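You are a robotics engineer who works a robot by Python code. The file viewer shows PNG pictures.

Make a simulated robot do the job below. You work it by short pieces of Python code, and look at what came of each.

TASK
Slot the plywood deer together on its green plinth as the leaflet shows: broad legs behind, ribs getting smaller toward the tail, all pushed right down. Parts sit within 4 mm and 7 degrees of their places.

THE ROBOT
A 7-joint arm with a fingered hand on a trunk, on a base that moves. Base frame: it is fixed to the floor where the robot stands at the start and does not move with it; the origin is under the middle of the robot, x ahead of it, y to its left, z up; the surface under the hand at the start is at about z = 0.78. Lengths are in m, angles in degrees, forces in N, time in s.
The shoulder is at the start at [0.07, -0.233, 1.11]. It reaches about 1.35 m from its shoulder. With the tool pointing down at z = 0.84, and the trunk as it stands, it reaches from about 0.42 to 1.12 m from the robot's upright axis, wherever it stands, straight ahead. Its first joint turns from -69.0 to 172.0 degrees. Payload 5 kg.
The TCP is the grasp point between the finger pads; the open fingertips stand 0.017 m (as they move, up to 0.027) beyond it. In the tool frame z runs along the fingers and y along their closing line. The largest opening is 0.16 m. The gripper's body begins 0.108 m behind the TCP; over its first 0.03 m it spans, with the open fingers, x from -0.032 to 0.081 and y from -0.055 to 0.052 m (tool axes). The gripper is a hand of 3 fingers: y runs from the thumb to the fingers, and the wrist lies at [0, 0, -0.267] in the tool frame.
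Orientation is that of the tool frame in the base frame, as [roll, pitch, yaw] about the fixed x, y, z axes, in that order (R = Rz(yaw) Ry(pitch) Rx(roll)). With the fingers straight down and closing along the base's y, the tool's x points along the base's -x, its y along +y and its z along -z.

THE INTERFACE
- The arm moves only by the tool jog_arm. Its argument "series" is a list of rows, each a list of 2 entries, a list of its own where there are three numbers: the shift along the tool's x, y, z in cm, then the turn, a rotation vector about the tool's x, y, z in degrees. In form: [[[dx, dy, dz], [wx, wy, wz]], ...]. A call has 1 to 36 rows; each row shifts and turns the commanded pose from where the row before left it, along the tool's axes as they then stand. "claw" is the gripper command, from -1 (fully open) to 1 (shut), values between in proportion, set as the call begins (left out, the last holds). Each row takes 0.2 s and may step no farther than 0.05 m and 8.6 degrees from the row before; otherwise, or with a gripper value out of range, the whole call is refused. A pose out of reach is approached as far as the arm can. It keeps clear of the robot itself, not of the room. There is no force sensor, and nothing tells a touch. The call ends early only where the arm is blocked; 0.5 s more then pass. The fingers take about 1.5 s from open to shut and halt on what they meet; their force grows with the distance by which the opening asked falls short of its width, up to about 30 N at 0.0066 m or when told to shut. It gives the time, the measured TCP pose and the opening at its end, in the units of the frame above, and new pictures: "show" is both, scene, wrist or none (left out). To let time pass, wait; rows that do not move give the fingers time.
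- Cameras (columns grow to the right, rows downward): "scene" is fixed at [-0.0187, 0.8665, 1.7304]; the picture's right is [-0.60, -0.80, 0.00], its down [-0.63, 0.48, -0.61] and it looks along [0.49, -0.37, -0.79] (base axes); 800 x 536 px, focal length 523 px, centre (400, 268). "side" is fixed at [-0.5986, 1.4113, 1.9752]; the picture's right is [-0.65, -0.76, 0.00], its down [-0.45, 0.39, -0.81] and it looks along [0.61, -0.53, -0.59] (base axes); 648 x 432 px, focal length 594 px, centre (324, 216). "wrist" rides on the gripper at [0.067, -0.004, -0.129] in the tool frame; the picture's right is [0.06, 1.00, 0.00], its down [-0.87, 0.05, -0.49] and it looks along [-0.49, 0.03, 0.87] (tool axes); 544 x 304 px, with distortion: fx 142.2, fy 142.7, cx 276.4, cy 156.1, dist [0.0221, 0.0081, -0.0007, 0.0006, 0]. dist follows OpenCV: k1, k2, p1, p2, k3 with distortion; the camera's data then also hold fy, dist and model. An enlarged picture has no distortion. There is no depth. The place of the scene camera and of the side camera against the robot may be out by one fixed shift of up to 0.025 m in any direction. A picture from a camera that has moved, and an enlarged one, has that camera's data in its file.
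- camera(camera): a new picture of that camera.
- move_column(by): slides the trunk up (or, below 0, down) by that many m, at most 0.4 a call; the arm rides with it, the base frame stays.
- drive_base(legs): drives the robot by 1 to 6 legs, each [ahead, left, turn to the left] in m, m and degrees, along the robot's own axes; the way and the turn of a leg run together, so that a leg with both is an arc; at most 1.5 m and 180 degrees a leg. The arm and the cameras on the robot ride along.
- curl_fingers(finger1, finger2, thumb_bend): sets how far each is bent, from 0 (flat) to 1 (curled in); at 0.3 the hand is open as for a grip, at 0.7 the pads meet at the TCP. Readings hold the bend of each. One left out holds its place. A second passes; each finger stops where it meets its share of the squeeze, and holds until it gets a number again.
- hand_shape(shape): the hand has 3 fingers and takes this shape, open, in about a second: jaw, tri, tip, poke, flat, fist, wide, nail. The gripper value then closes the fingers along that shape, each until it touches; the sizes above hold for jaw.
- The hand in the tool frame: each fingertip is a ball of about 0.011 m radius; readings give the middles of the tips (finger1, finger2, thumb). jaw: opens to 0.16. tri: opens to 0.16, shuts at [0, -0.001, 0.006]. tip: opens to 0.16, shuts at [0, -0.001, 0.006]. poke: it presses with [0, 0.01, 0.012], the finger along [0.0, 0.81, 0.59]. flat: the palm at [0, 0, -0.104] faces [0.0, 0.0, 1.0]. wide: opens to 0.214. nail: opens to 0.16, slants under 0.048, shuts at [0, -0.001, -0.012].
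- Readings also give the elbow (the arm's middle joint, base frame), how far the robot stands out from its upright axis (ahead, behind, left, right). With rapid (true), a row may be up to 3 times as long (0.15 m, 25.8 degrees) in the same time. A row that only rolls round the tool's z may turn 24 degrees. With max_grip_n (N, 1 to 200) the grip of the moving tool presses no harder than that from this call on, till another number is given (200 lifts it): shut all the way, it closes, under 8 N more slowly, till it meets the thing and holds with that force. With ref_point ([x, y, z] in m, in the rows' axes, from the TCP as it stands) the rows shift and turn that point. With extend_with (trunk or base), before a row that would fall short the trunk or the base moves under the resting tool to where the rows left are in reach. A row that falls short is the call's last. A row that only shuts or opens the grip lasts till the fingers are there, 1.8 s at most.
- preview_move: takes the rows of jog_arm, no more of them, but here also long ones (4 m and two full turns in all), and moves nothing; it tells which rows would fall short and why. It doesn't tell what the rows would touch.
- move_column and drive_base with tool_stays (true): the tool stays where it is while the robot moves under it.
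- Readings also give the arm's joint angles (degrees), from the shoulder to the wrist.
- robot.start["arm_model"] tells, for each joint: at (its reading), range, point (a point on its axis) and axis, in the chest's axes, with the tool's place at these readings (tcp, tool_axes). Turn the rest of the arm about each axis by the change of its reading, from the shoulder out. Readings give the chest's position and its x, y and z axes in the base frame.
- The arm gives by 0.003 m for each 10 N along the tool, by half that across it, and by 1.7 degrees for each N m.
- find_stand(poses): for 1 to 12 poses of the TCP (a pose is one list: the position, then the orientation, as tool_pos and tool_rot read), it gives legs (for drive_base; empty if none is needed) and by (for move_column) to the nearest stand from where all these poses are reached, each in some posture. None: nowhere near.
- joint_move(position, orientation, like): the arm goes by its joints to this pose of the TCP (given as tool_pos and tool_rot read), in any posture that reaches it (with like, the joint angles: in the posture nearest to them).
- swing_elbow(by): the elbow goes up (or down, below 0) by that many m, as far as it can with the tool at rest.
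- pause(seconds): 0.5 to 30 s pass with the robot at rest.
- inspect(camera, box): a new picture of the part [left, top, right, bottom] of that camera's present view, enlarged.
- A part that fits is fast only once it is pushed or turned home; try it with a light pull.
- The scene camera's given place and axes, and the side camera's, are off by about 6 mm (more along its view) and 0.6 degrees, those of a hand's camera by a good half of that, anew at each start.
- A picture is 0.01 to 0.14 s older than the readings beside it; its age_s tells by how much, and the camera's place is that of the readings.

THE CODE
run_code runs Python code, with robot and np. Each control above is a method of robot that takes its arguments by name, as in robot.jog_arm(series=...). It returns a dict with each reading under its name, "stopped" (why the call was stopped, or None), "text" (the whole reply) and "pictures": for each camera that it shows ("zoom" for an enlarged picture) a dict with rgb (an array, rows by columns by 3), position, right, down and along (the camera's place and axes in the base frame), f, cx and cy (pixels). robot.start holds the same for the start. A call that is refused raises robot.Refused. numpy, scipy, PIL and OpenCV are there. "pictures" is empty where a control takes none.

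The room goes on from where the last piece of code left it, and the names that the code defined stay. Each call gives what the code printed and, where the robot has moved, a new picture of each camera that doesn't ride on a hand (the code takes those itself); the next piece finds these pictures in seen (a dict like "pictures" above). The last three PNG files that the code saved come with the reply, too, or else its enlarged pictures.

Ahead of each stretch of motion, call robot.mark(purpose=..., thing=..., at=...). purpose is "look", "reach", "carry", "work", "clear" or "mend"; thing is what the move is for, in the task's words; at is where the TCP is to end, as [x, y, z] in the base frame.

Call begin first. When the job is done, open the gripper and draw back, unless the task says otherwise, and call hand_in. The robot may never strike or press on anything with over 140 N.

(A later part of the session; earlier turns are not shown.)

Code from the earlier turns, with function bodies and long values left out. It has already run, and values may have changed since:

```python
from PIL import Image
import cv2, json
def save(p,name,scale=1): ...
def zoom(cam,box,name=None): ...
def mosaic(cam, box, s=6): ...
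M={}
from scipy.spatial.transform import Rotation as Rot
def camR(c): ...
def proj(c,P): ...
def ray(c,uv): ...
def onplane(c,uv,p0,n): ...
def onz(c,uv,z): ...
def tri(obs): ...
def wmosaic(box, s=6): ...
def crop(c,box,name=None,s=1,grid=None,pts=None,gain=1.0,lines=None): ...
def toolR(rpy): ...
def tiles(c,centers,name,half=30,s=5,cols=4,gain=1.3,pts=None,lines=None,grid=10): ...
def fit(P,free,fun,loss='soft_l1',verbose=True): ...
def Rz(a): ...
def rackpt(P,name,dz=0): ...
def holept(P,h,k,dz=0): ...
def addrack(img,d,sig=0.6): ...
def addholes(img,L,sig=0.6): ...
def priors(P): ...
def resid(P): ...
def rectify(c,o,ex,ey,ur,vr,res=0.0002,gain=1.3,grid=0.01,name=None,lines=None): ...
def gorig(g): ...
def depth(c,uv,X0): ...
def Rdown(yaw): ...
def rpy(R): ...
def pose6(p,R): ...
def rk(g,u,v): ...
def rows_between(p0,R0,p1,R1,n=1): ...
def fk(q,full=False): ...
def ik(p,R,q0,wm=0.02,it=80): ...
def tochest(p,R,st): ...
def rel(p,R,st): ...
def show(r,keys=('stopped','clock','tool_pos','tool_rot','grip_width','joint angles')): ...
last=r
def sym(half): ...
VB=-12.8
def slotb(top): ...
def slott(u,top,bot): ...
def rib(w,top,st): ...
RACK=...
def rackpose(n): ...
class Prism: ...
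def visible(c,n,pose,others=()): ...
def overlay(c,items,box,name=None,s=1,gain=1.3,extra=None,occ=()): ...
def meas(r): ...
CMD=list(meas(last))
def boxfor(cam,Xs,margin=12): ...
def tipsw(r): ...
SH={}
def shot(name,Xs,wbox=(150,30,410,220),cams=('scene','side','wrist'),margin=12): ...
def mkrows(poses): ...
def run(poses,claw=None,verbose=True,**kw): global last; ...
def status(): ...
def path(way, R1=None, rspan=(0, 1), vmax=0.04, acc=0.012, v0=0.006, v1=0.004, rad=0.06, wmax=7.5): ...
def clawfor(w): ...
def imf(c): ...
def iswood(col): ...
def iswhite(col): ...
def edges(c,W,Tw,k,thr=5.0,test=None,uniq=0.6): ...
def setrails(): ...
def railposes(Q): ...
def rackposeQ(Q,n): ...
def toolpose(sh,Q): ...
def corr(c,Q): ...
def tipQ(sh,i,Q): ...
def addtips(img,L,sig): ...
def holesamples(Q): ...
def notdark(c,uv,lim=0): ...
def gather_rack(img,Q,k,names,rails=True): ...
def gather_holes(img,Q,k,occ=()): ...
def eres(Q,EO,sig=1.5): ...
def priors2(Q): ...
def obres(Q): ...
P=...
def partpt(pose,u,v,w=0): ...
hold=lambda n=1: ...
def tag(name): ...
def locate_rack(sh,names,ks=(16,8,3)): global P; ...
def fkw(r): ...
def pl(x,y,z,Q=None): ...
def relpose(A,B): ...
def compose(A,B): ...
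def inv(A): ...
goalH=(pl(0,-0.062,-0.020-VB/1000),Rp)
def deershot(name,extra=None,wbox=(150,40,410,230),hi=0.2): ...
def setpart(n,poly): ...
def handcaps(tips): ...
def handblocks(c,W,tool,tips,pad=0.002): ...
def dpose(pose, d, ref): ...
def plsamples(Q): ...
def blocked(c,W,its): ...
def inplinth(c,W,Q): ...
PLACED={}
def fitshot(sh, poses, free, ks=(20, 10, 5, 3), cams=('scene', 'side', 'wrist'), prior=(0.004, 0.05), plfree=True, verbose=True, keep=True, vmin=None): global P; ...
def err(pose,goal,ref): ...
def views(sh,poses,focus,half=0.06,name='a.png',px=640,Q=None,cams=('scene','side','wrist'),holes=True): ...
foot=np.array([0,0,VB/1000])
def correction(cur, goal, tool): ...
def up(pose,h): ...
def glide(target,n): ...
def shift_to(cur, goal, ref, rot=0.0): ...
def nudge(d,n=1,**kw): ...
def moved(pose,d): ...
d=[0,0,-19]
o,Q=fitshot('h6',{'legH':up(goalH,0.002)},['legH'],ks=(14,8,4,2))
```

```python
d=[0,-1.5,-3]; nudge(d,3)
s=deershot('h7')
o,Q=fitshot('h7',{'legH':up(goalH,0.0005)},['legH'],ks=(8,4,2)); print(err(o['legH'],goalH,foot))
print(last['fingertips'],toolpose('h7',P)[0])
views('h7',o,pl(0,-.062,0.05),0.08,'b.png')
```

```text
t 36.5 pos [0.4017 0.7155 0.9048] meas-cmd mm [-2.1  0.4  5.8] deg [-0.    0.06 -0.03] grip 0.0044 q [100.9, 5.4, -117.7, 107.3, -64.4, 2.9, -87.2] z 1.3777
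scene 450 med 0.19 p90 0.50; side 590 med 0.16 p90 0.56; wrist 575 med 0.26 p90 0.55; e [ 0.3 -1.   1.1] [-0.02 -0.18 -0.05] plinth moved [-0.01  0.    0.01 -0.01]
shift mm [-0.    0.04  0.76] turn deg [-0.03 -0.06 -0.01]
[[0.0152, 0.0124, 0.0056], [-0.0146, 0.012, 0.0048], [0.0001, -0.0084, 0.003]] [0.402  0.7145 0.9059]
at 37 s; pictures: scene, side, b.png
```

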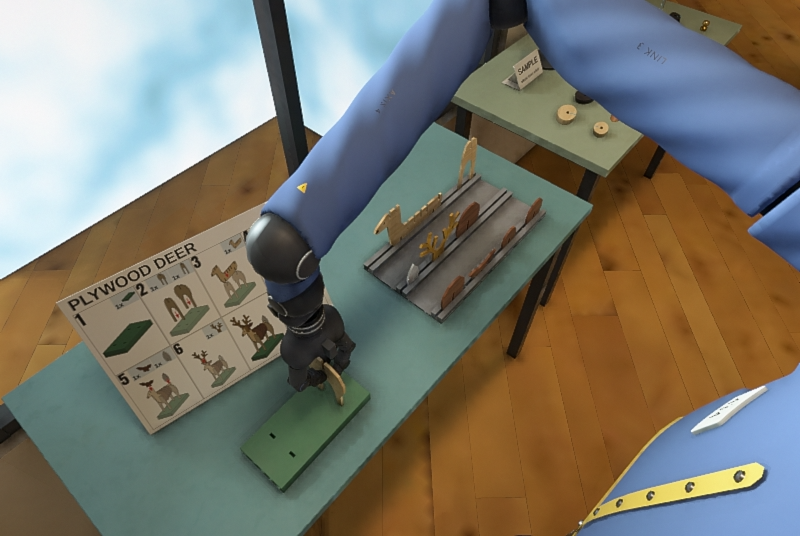

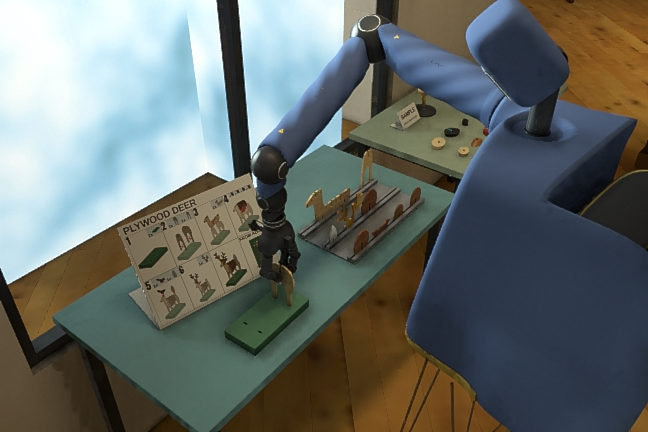

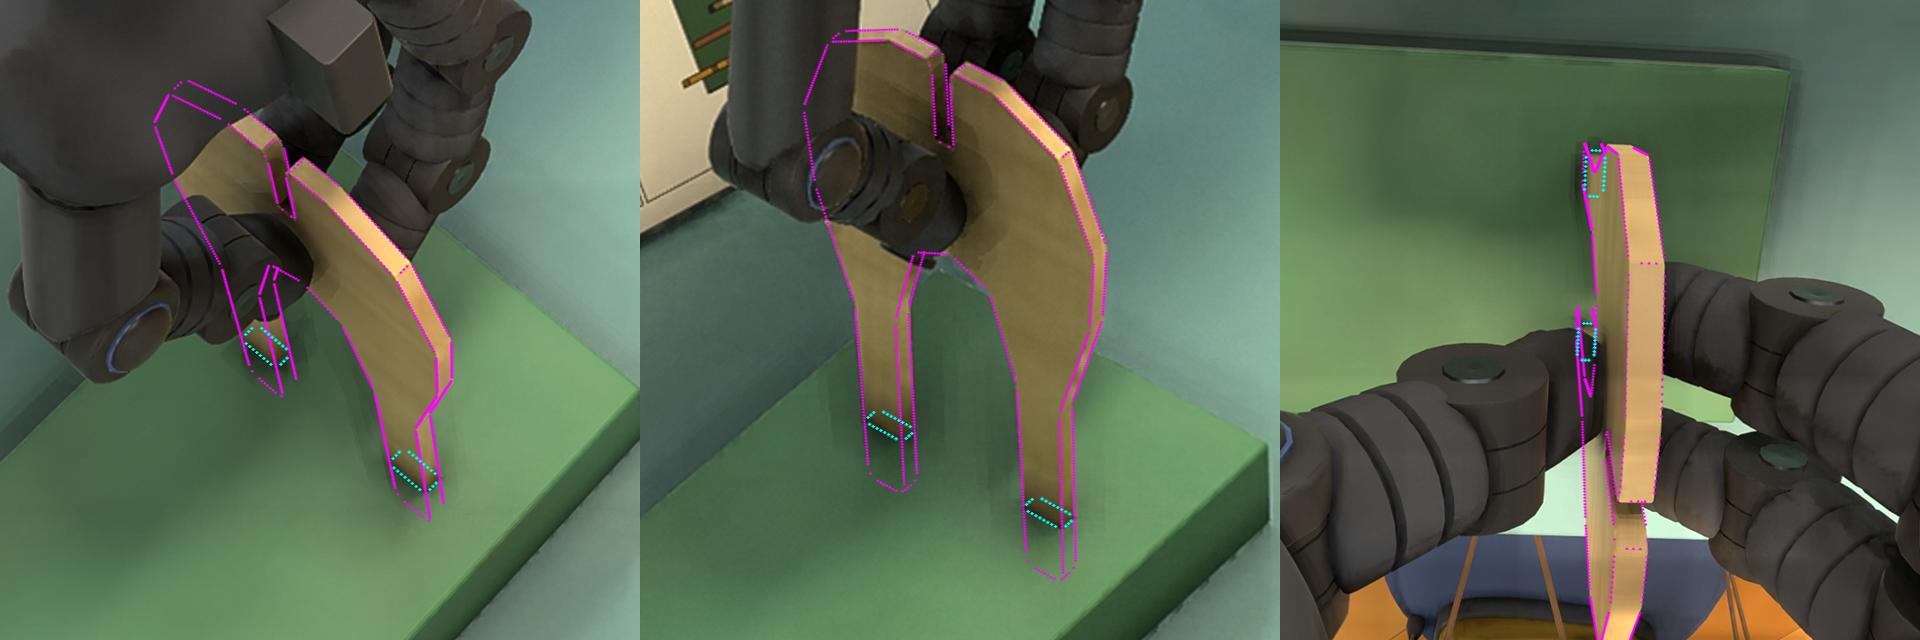

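```python
ims=[]
for img in ('h7_wrist','h7_scene'):
  for h in (2,3):
    c=corr(M[img],P); ctr=np.mean([holept(P,h,k) for k in range(4)],0); uv=proj(c,ctr)[0]
    L=[(proj(c,[holept(P,h,k%4,-dz) for k in range(5)]),col) for dz,col in ((0.020,(255,0,255)),)]
    ims.append(np.vstack([crop(c,[uv[0]-40,uv[1]-40,uv[0]+40,uv[1]+40],None,5,None,gain=3.5,lines=l) for l in (None,L)]))
Image.fromarray(np.hstack(ims)).save('a.png')
robot.mark(purpose='work',thing='broad legs: light pull',at=list(map(float,CMD[0]+[0,0,0.008])))
d=[0,0,8]; nudge(d,4)
s=deershot('h8')
o,Q=fitshot('h8',{'legH':up(goalH,0.0015)},['legH'],ks=(8,4,2)); print(err(o['legH'],goalH,foot))
print(last['fingertips'],toolpose('h8',P)[0])
```

```text
t 37.6 pos [0.4027 0.7151 0.9057] meas-cmd mm [-1.1 -0.  -1.3] deg [ 0.07  0.18 -0.03] grip 0.0038 q [101.1, 5.6, -117.5, 107.6, -64.5, 3.0, -87.0] z 1.3774
scene 458 med 0.21 p90 0.49; side 562 med 0.19 p90 0.58; wrist 569 med 0.25 p90 0.51; e [ 0.1 -0.4 -0.3] [-0.11 -0.12  0.  ] plinth moved [-0.    0.    0.01 -0.  ]
shift mm [ 0.58 -0.37  1.38] turn deg [ 0.08 -0.02 -0.04]
[[0.0152, 0.0124, 0.0056], [-0.0146, 0.012, 0.0048], [0.0, -0.0091, 0.0034]] [0.4028 0.7147 0.9054]
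at 38 s; pictures: scene, side, a.png
```

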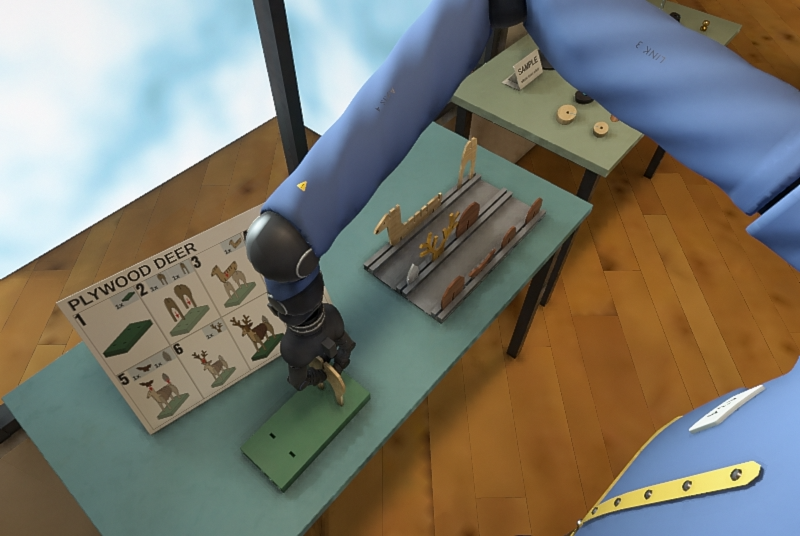

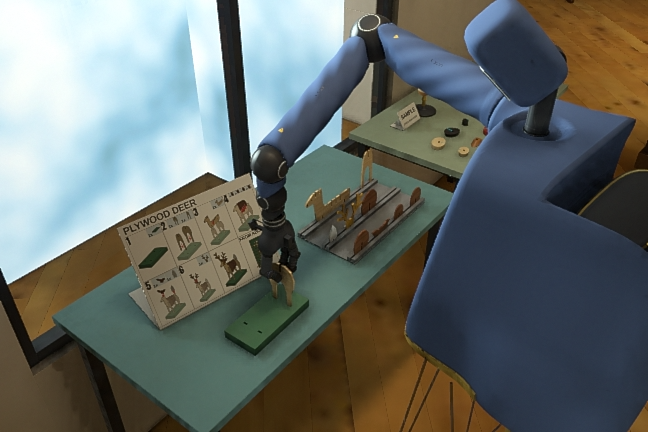

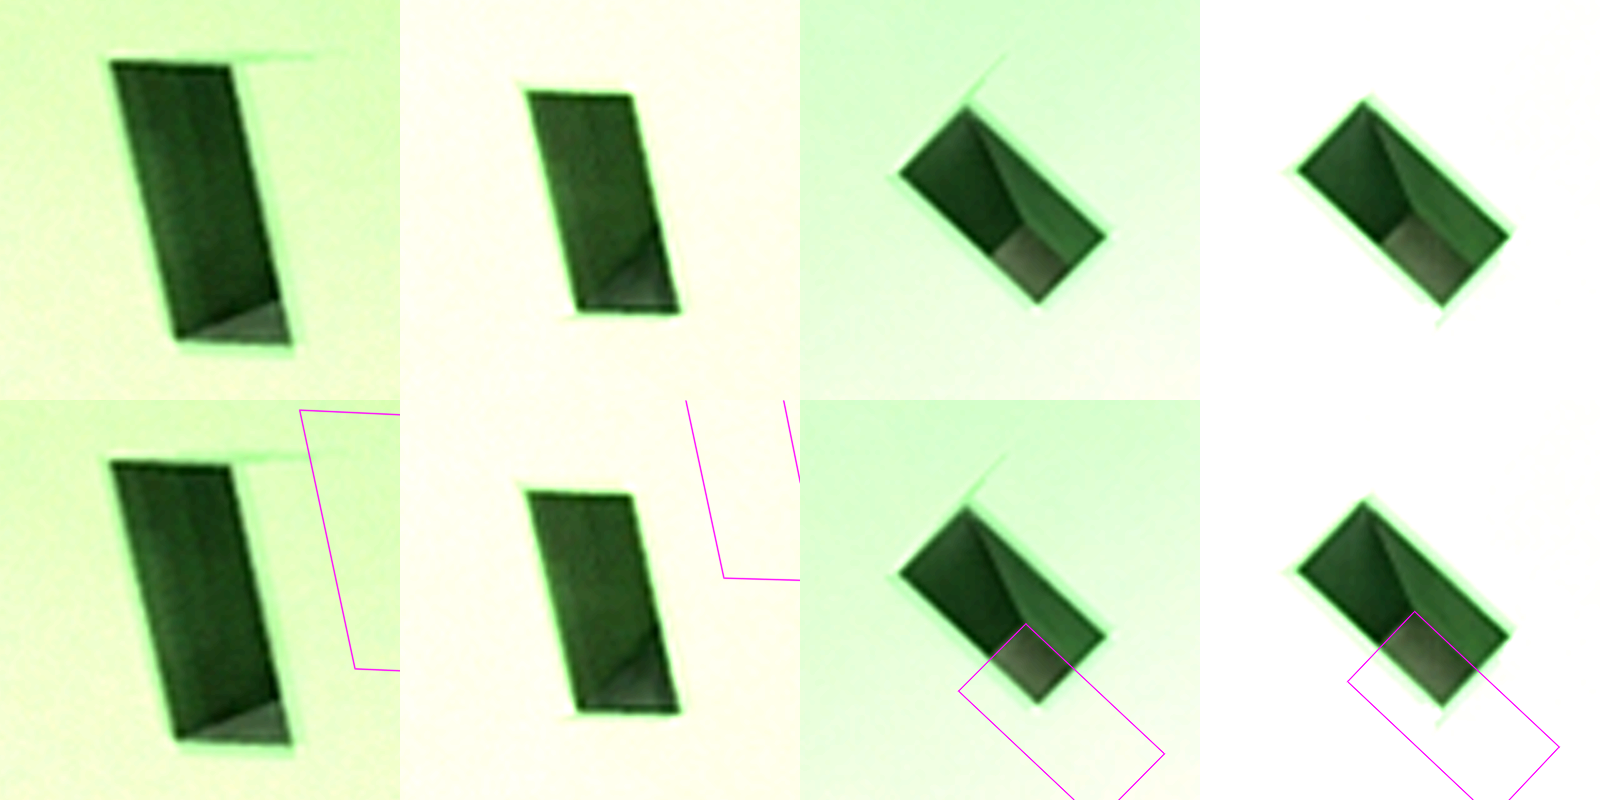

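```python
def realign(a,b):
    # picture b resampled into picture a's pixel grid (same fixed camera)
    Mx=np.array([[1,0,a['cx']-b['cx']],[0,1,a['cy']-b['cy']]],float); return cv2.warpAffine(b['rgb'],Mx,a['rgb'].shape[1::-1])
def diffim(a,b,name=None):
    A=M[a]['rgb'].astype(float); B=realign(M[a],M[b]).astype(float); B*=np.median(A)/np.median(B)
    d=np.clip(128+(B-A)*4,0,255).astype(np.uint8)
    if name: Image.fromarray(d).save(name)
    return d
diffim('h7_scene','h8_scene','a.png'); diffim('h7_side','h8_side','b.png')
views('h8',o,pl(0,-.062,0.02),0.05,'c.png')
```

```text
at 38 s; pictures: a.png, b.png, c.png
```

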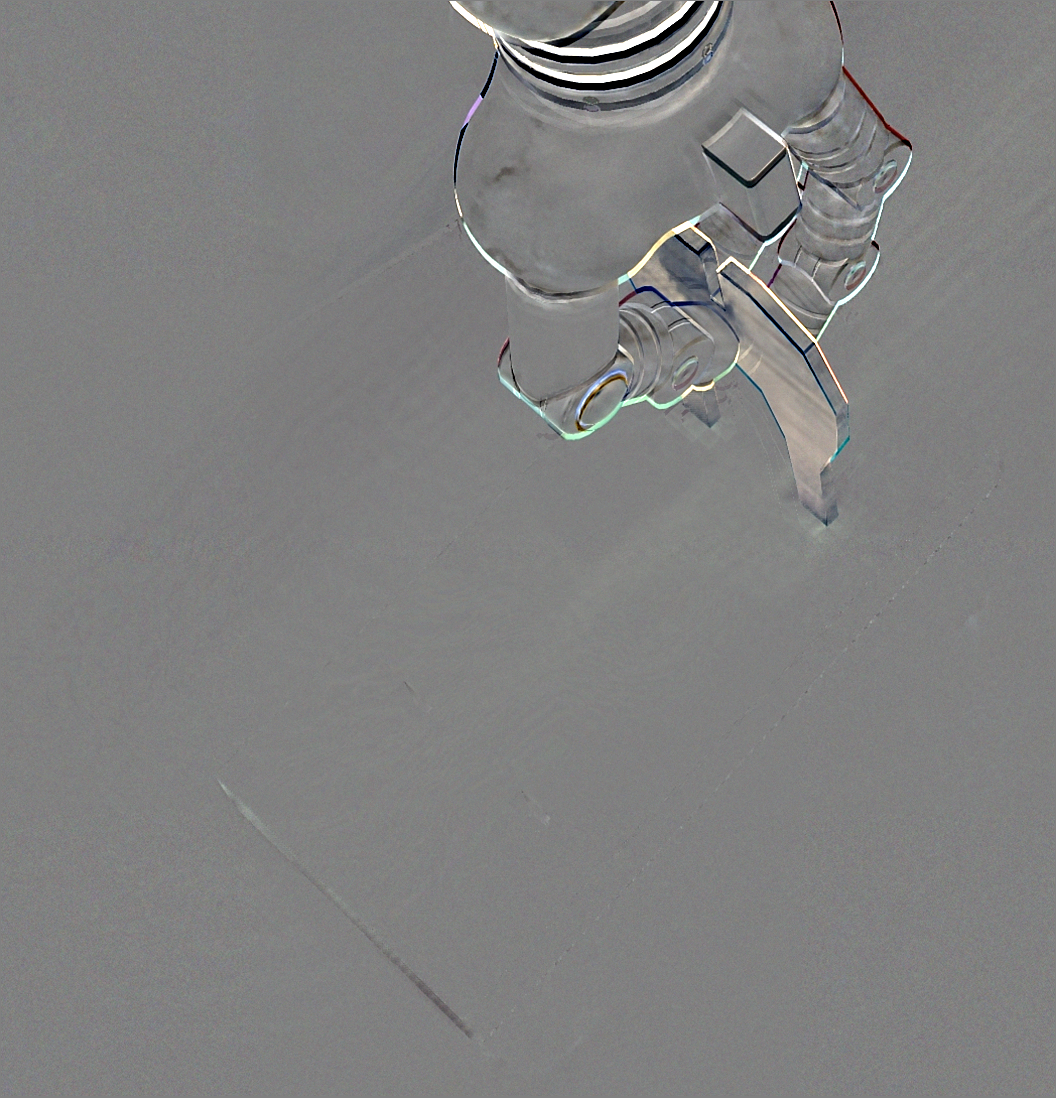

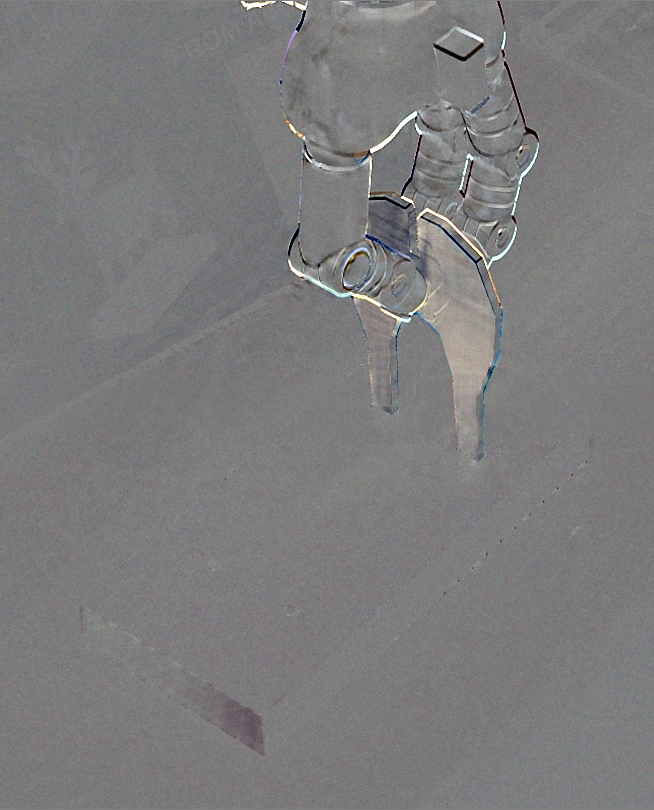

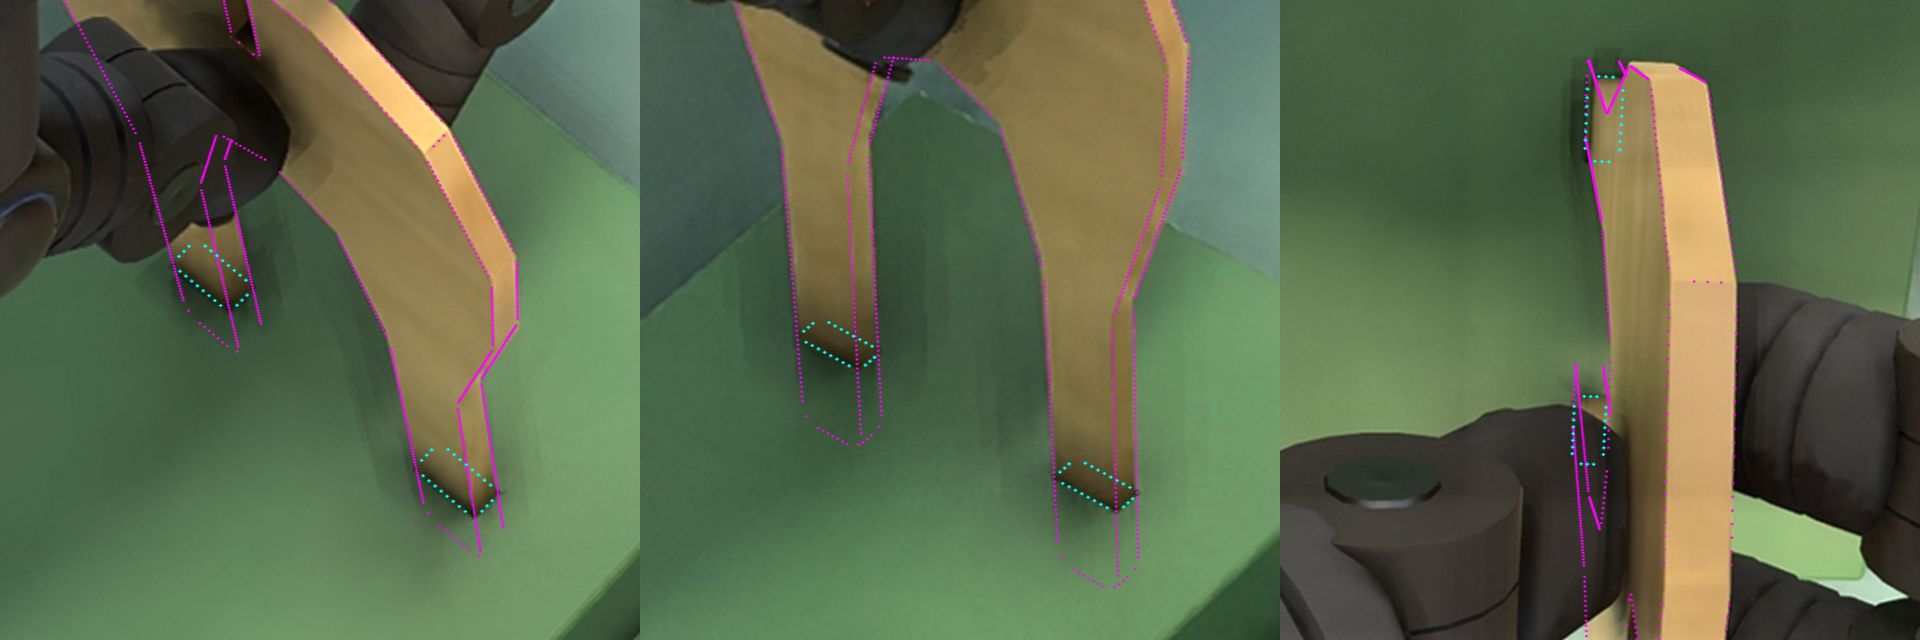

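```python
robot.mark(purpose='work',thing='broad legs: press home',at=list(map(float,CMD[0]-[0,0,0.002])))
nudge([0,0,-12],5)
s=deershot('h9')
o,Q=fitshot('h9',{'legH':up(goalH,0.0005)},['legH'],ks=(8,4,3,2,2)); print(err(o['legH'],goalH,foot))
print(last['fingertips'],toolpose('h9',P)[0])
robot.mark(purpose='work',thing='broad legs: light pull',at=list(map(float,CMD[0]+[0,0,0.013])))
nudge([0,0,13],5)
s=deershot('h10')
for h in (0.001,0.003):
    o,Q=fitshot('h10',{'legH':up(goalH,h)},['legH'],ks=(8,4,3,2,2)); print(err(o['legH'],goalH,foot))
print(last['fingertips'],toolpose('h10',P)[0])
diffim('h9_side','h10_side','b.png');
```

```text
t 38.9 pos [0.4037 0.7171 0.9044] meas-cmd mm [-0.1  2.   9.4] deg [-0.    0.06 -0.13] grip 0.0043 q [100.8, 5.2, -117.7, 107.0, -64.5, 2.9, -87.2] z 1.378
scene 461 med 0.16 p90 0.47; side 564 med 0.16 p90 0.53; wrist 581 med 0.25 p90 0.54; e [-0.6 -1.3  0.6] [-0.03 -0.13 -0.04] plinth moved [0.01 0.01 0.01 0.01]
shift mm [ 0.43 -0.27  0.88] turn deg [-0.66 -0.09 -0.05]
[[0.0152, 0.0124, 0.0056], [-0.0146, 0.012, 0.0048], [0.0001, -0.0092, 0.0029]] [0.4031 0.7158 0.905 ]
t 40.1 pos [0.4038 0.7153 0.9074] meas-cmd mm [-0.   0.2 -0.6] deg [-0.    0.06 -0.03] grip 0.0035 q [101.1, 5.6, -117.4, 107.6, -64.7, 3.0, -87.0] z 1.3783
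scene 469 med 0.20 p90 0.50; side 616 med 0.19 p90 0.56; wrist 578 med 0.27 p90 0.59; e [-0.  -0.9  0.9] [ 0.03 -0.11 -0.03] plinth moved [0.06 0.01 0.   0.  ]
shift mm [0.54 0.16 3.14] turn deg [ 0.69  0.11 -0.25]
scene 469 med 0.20 p90 0.50; side 616 med 0.19 p90 0.56; wrist 578 med 0.27 p90 0.59; e [-0.  -0.9  0.9] [ 0.03 -0.11 -0.03] plinth moved [-0.  0.  0.  0.]
shift mm [0.54 0.16 3.14] turn deg [ 0.69  0.11 -0.25]
[[0.0152, 0.0124, 0.0056], [-0.0149, 0.0128, 0.0045], [0.0001, -0.0092, 0.0029]] [0.4038 0.7144 0.9083]
at 40 s; pictures: scene, side, b.png
```

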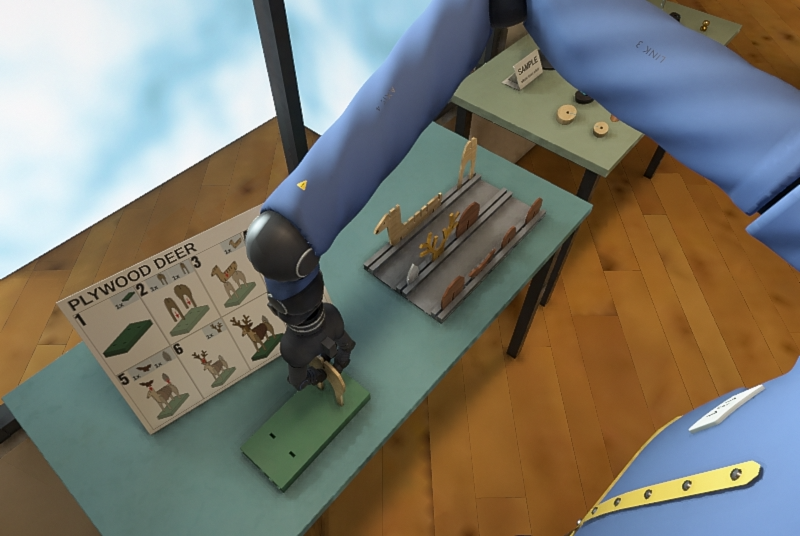

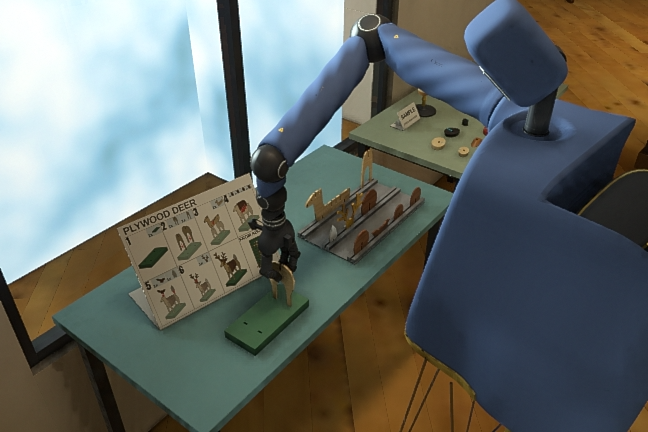

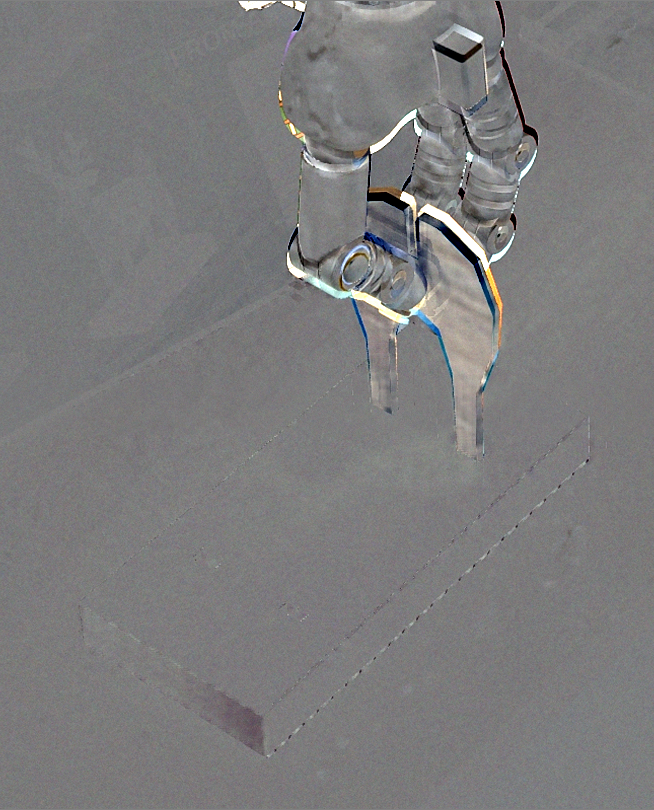

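```python
for sh,ini in (('h3',up(goalH,.0204)),('h5',up(goalH,.016))):
    oo,_=fitshot(sh,{'legH':ini},['legH'],ks=(6,3,2),keep=False,verbose=False)
    Gh=relpose(SH[sh]['cmd'],oo['legH']); pt_=Gh[0]+Gh[1]@np.array([0,0,0.101]); print(sh,pt_*1000,Rot.from_matrix(Gh[1]@np.diag([1,-1,-1.])).as_rotvec(degrees=True))
robot.mark(purpose='work',thing='broad legs: push right down',at=list(map(float,CMD[0]-[0,0,0.003])))
nudge([0,0.5,-4.5],2)
robot.mark(purpose='clear',thing='broad legs',at=list(map(float,CMD[0]+[0,0,0.07])))
run(hold(),claw=clawfor(0.035))
s=deershot('h11')
o,Q=fitshot('h11',{'legH':up(goalH,0.0008)},['legH'],ks=(8,4,3,2)); print(err(o['legH'],goalH,foot))
PLACED['legH']=o['legH']
```

```text
h3 [-2.9769  2.2086  3.8299] [ 2.5003  0.0736 -0.7001]
h5 [-3.313   2.5816  3.1939] [ 2.7424 -0.0086 -0.7809]
t 40.7 pos [0.4014 0.7161 0.9043] meas-cmd mm [-2.3  0.5  0.8] deg [-0.02  0.16 -0.13] grip 0.0035 q [100.9, 5.5, -117.5, 107.4, -64.6, 2.8, -87.0] z 1.3785
t 41.9 pos [0.4031 0.7156 0.9045] meas-cmd mm [-0.6 -0.   1. ] deg [-0.02  0.16 -0.03] grip 0.0351 q [100.8, 5.5, -117.6, 107.4, -64.5, 2.7, -87.1] z 1.3784
scene 547 med 0.19 p90 0.49; side 565 med 0.17 p90 0.53; wrist 713 med 0.24 p90 0.57; e [ 0.5 -0.3  0.1] [ 0.02 -0.02  0.03] plinth moved [0.02 0.   0.   0.01]
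shift mm [0.26 0.09 0.67] turn deg [ 0.36 -0.01 -0.02]
at 42 s; pictures: scene, side, 536_zoom.png, 537_zoom.png, 538_zoom.png
```

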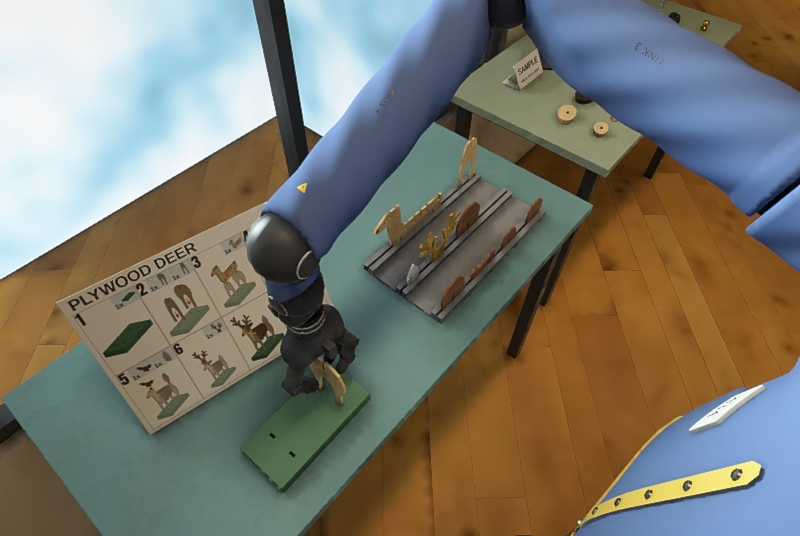

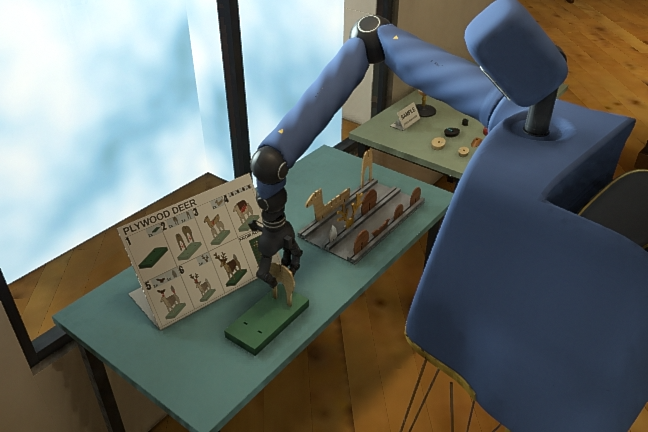

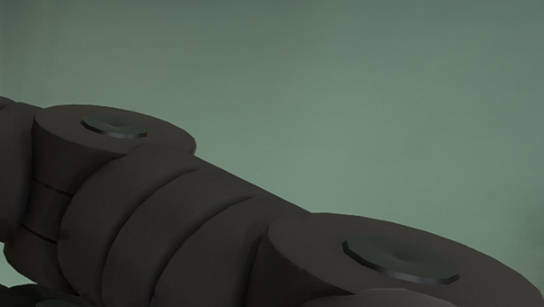

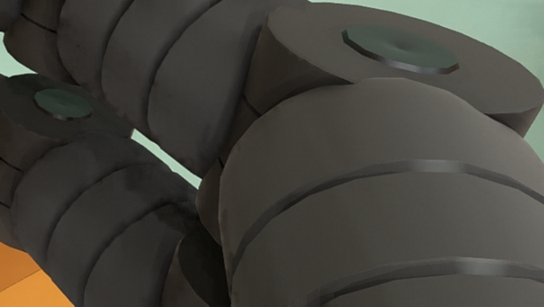

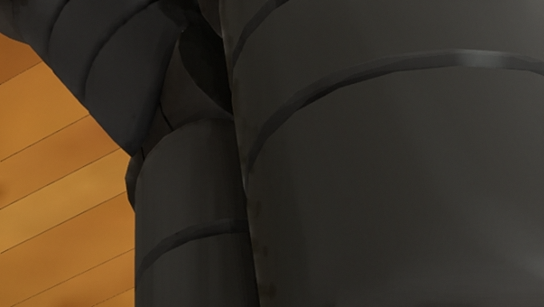

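```python
def graspG(u0,v0,tilt=0.0,flip=False,lean=2.7):
    # part pose in the tool frame; tilt turns the part about the closing line
    R=Rot.from_rotvec([np.radians(lean),0,0]).as_matrix()@Rot.from_rotvec([0,np.radians(tilt),0]).as_matrix()@(np.diag([-1.,1,-1]) if flip else np.diag([1.,-1,-1]))
    return np.array([0,0.0012,0.005])-R@np.array([u0,0,v0]),R
def toolfor(pose,G): return compose(pose,inv(G))
def fl(v): return [float(x) for x in v]
def rackshot(name,n):
    p=rackposeQ(P,n)[0]
    s=shot(name,np.vstack([tipsw(last),p,p+[0,0,0.15]]),wbox=(150,30,410,230)); tag(name); return s
G=graspG(0,0.100); poseF=rackposeQ(P,'legF'); tg=toolfor(poseF,G)
zt=0.995
ps=path([np.r_[CMD[0][:2],zt],np.r_[0.47,0.5,zt+0.015],np.r_[tg[0][:2],zt+0.005],tg[0]],tg[1],rspan=(0.12,0.85),rad=[0.03,0.15,0.035],acc=0.008)
print(len(ps),robot.preview_move(series=mkrows(ps))['text'])
robot.mark(purpose='reach',thing='narrow legs',at=fl(tg[0]))
run(ps)
s=rackshot('f0','legF')
left=[n for n in RACK if n not in PLACED]
pt,Rt=locate_rack('f0',left); print('true-cmd',np.round((pt-CMD[0])*1000,1))
overlay(corr(s['wrist'],P),[(n,rackposeQ(P,n)) for n in left],[0,0,1560,1200],'a.png',0.6);
```

```text
25 every row is in reach
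fingertips at the last pose, as now bent (base frame): [[0.67, 0.085, 0.899], [0.665, 0.115, 0.899], [0.723, 0.111, 0.898]]
t 48.0 pos [0.6953 0.1044 0.904 ] meas-cmd mm [0.7 0.1 0.1] deg [ 0.14 -0.18  0.31] grip 0.0345 q [100.6, 45.8, -126.0, 74.0, -66.7, 15.2, -68.2] z 1.3809
f0 n 2202 med 0.33 e mm/deg [ 1.8  0.1 -0.7] [-0.15  0.    0.03]
true-cmd [ 2.5  0.2 -0.6]
at 48 s; pictures: scene, side, a.png
```

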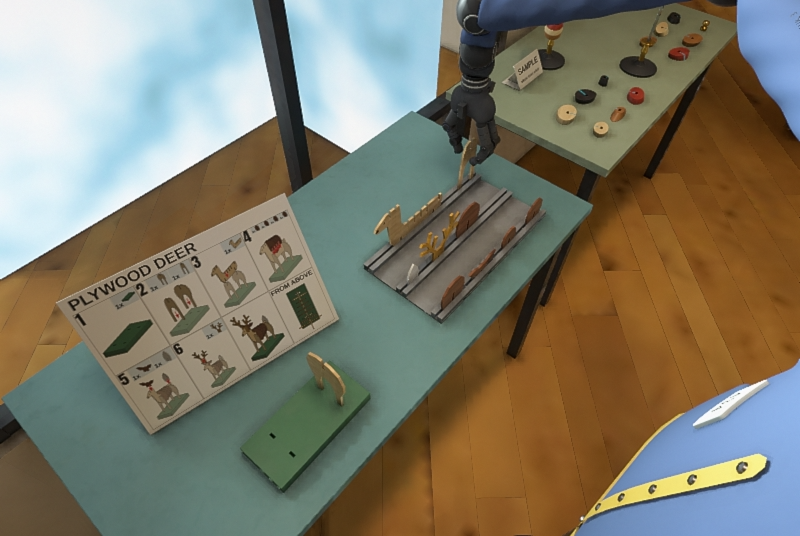

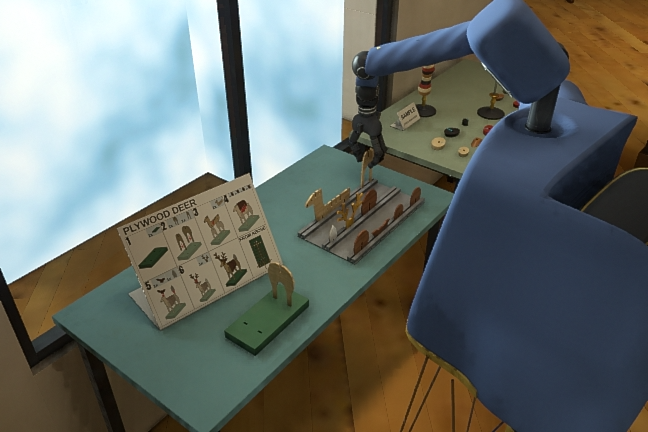

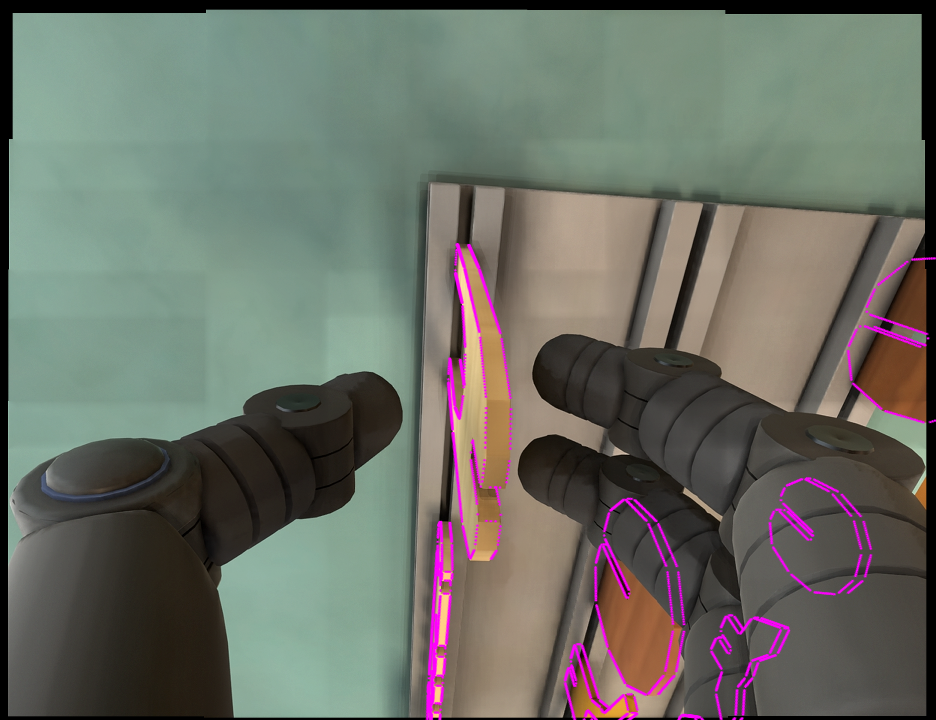

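```python
run(hold(),claw=1.0); print(last['fingertips'])
Rp=Rz(P['pl'][3]); SEAT=-0.0193-VB/1000
goalF=(pl(0,0.062,SEAT),Rp)
hov=toolfor(up(goalF,0.0193+0.008),G)
top=1.08
ps=path([np.r_[CMD[0][:2],top],np.r_[0.48,0.5,top+0.005],np.r_[hov[0][:2],top+0.005],hov[0]],hov[1],rspan=(0.12,0.8),rad=[0.06,0.15,0.05],v0=0.004,v1=0.002,acc=0.008)
print(len(ps),robot.preview_move(series=mkrows(ps))['text'])
robot.mark(purpose='carry',thing='narrow legs',at=fl(toolfor(goalF,G)[0]))
run(ps)
s=deershot('f1',wbox=(150,30,430,230))
cur=compose(meas(last),G)
o,Q=fitshot('f1',{'legF':cur,'legH':PLACED['legH']},['legF'],cams=('scene','side'),keep=False); print(err(o['legF'],goalF,foot))
o,Q=fitshot('f1',o,['legF'],ks=(10,5,3,2)); print(err(o['legF'],goalF,foot))
views('f1',o,pl(0,.062,0.06),0.085,'a.png')
```

```text
t 49.7 pos [0.6945 0.1044 0.9023] meas-cmd mm [-0.1  0.1 -1.6] deg [0.1  0.02 0.11] grip 0.0018 q [100.6, 45.8, -126.0, 74.0, -66.8, 15.3, -68.2] z 1.3809
[[0.0157, 0.0083, 0.0057], [-0.0147, 0.0086, 0.0064], [-0.0002, -0.0124, 0.0036]]
32 every row is in reach
fingertips at the last pose, as now bent (base frame): [[0.389, 0.83, 0.928], [0.359, 0.823, 0.928], [0.369, 0.847, 0.929]]
t 57.3 pos [0.3731 0.8356 0.9344] meas-cmd mm [-0.4  0.2  0.6] deg [0.1  0.02 0.08] grip 0.0018 q [103.6, -6.3, -115.5, 100.2, -63.9, 8.8, -82.6] z 1.3796
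scene 450 med 0.22 p90 0.44; side 704 med 0.17 p90 0.53; e [0. 0. 0.] [0. 0. 0.] plinth moved [-0.06 -0.05 -0.   -0.03]
shift mm [ 0.57  2.65 30.67] turn deg [ 0.38 -0.11  0.66]
scene 457 med 0.24 p90 0.47; side 704 med 0.21 p90 0.58; wrist 1174 med 0.30 p90 1.06; e [-0.9 -1.7  1.7] [-0.13 -0.02  0.14] plinth moved [ 0.06 -0.01 -0.    0.07]
shift mm [ 0.73  2.54 30.69] turn deg [ 0.38 -0.15  0.47]
at 57 s; pictures: scene, side, a.png
```

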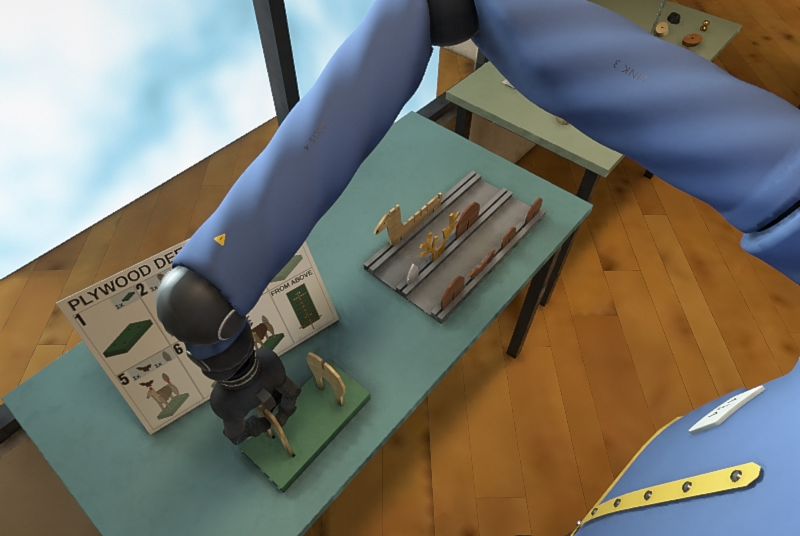

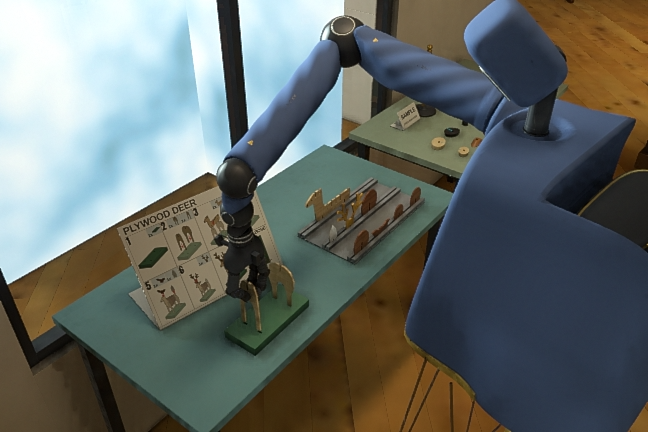

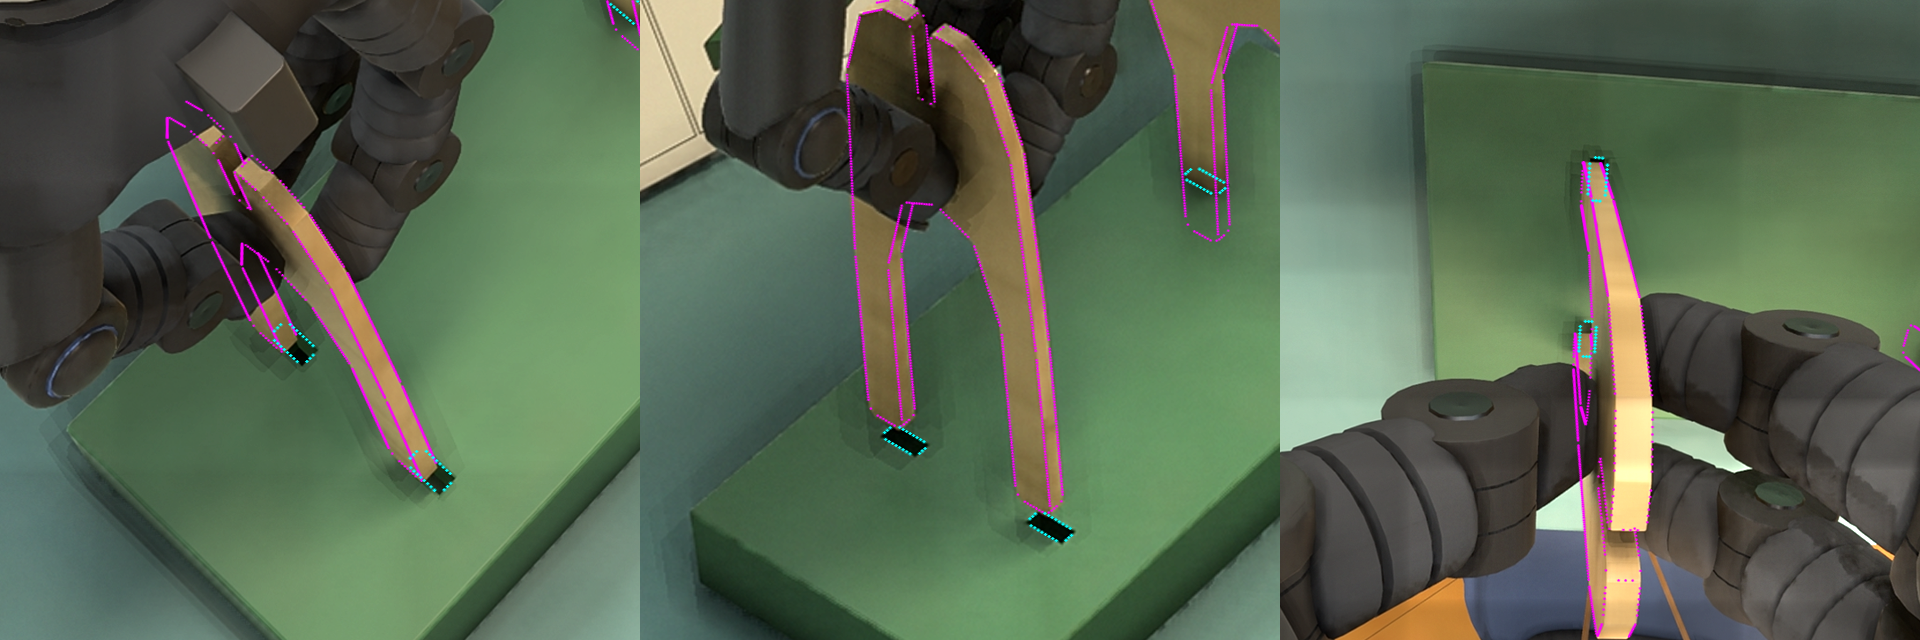

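```python
o,Q=fitshot('f1',o,['legF','legH'],ks=(5,3,2)); print(err(o['legF'],goalF,foot),err(o['legH'],goalH,foot))
def step(name,n,want,nrows,sh_prev,o,free,ks=(10,5,3,2),**kw):
    tg=correction(o[n],want,toolpose(sh_prev,P)); run(glide(tg,nrows))
    deershot(name,wbox=(150,30,430,230)); o=dict(o); o[n]=want
    return fitshot(name,o,free,ks=ks,**kw)[0]
want=shift_to(o['legF'],up(goalF,0.0193+0.002),foot,0.8)
o=step('f2','legF',want,4,'f1',o,['legF','legH']); print(err(o['legF'],goalF,foot))
views('f2',o,pl(0,.062,0.005),0.04,'a.png')
```

```text
scene 1079 med 0.21 p90 0.49; side 1298 med 0.19 p90 0.58; wrist 1178 med 0.31 p90 0.88; e [-1.1 -1.8  1.1] [-0.06 -0.06  0.11] plinth moved [-0.03 -0.02 -0.   -0.04]
shift mm [ 0.63  2.6  30.56] turn deg [ 0.4  -0.11  0.49] shift mm [0.08 0.18 0.76] turn deg [0.04 0.07 0.05]
t 58.5 pos [0.3727 0.8338 0.9238] meas-cmd mm [-0.8  0.4 -0.8] deg [ 0.06 -0.18 -0.03] grip 0.0018 q [102.9, -6.6, -116.1, 99.9, -63.9, 8.0, -82.1] z 1.3796
scene 1015 med 0.21 p90 0.49; side 1276 med 0.18 p90 0.56; wrist 1117 med 0.34 p90 0.87; e [-0.2  0.2  0.9] [-0.02 -0.01  0.17] plinth moved [ 0.08  0.21 -0.    0.15]
shift mm [ 0.65  0.12 20.16] turn deg [ 0.03 -0.37 -0.01]
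at 59 s; pictures: scene, side, a.png
```

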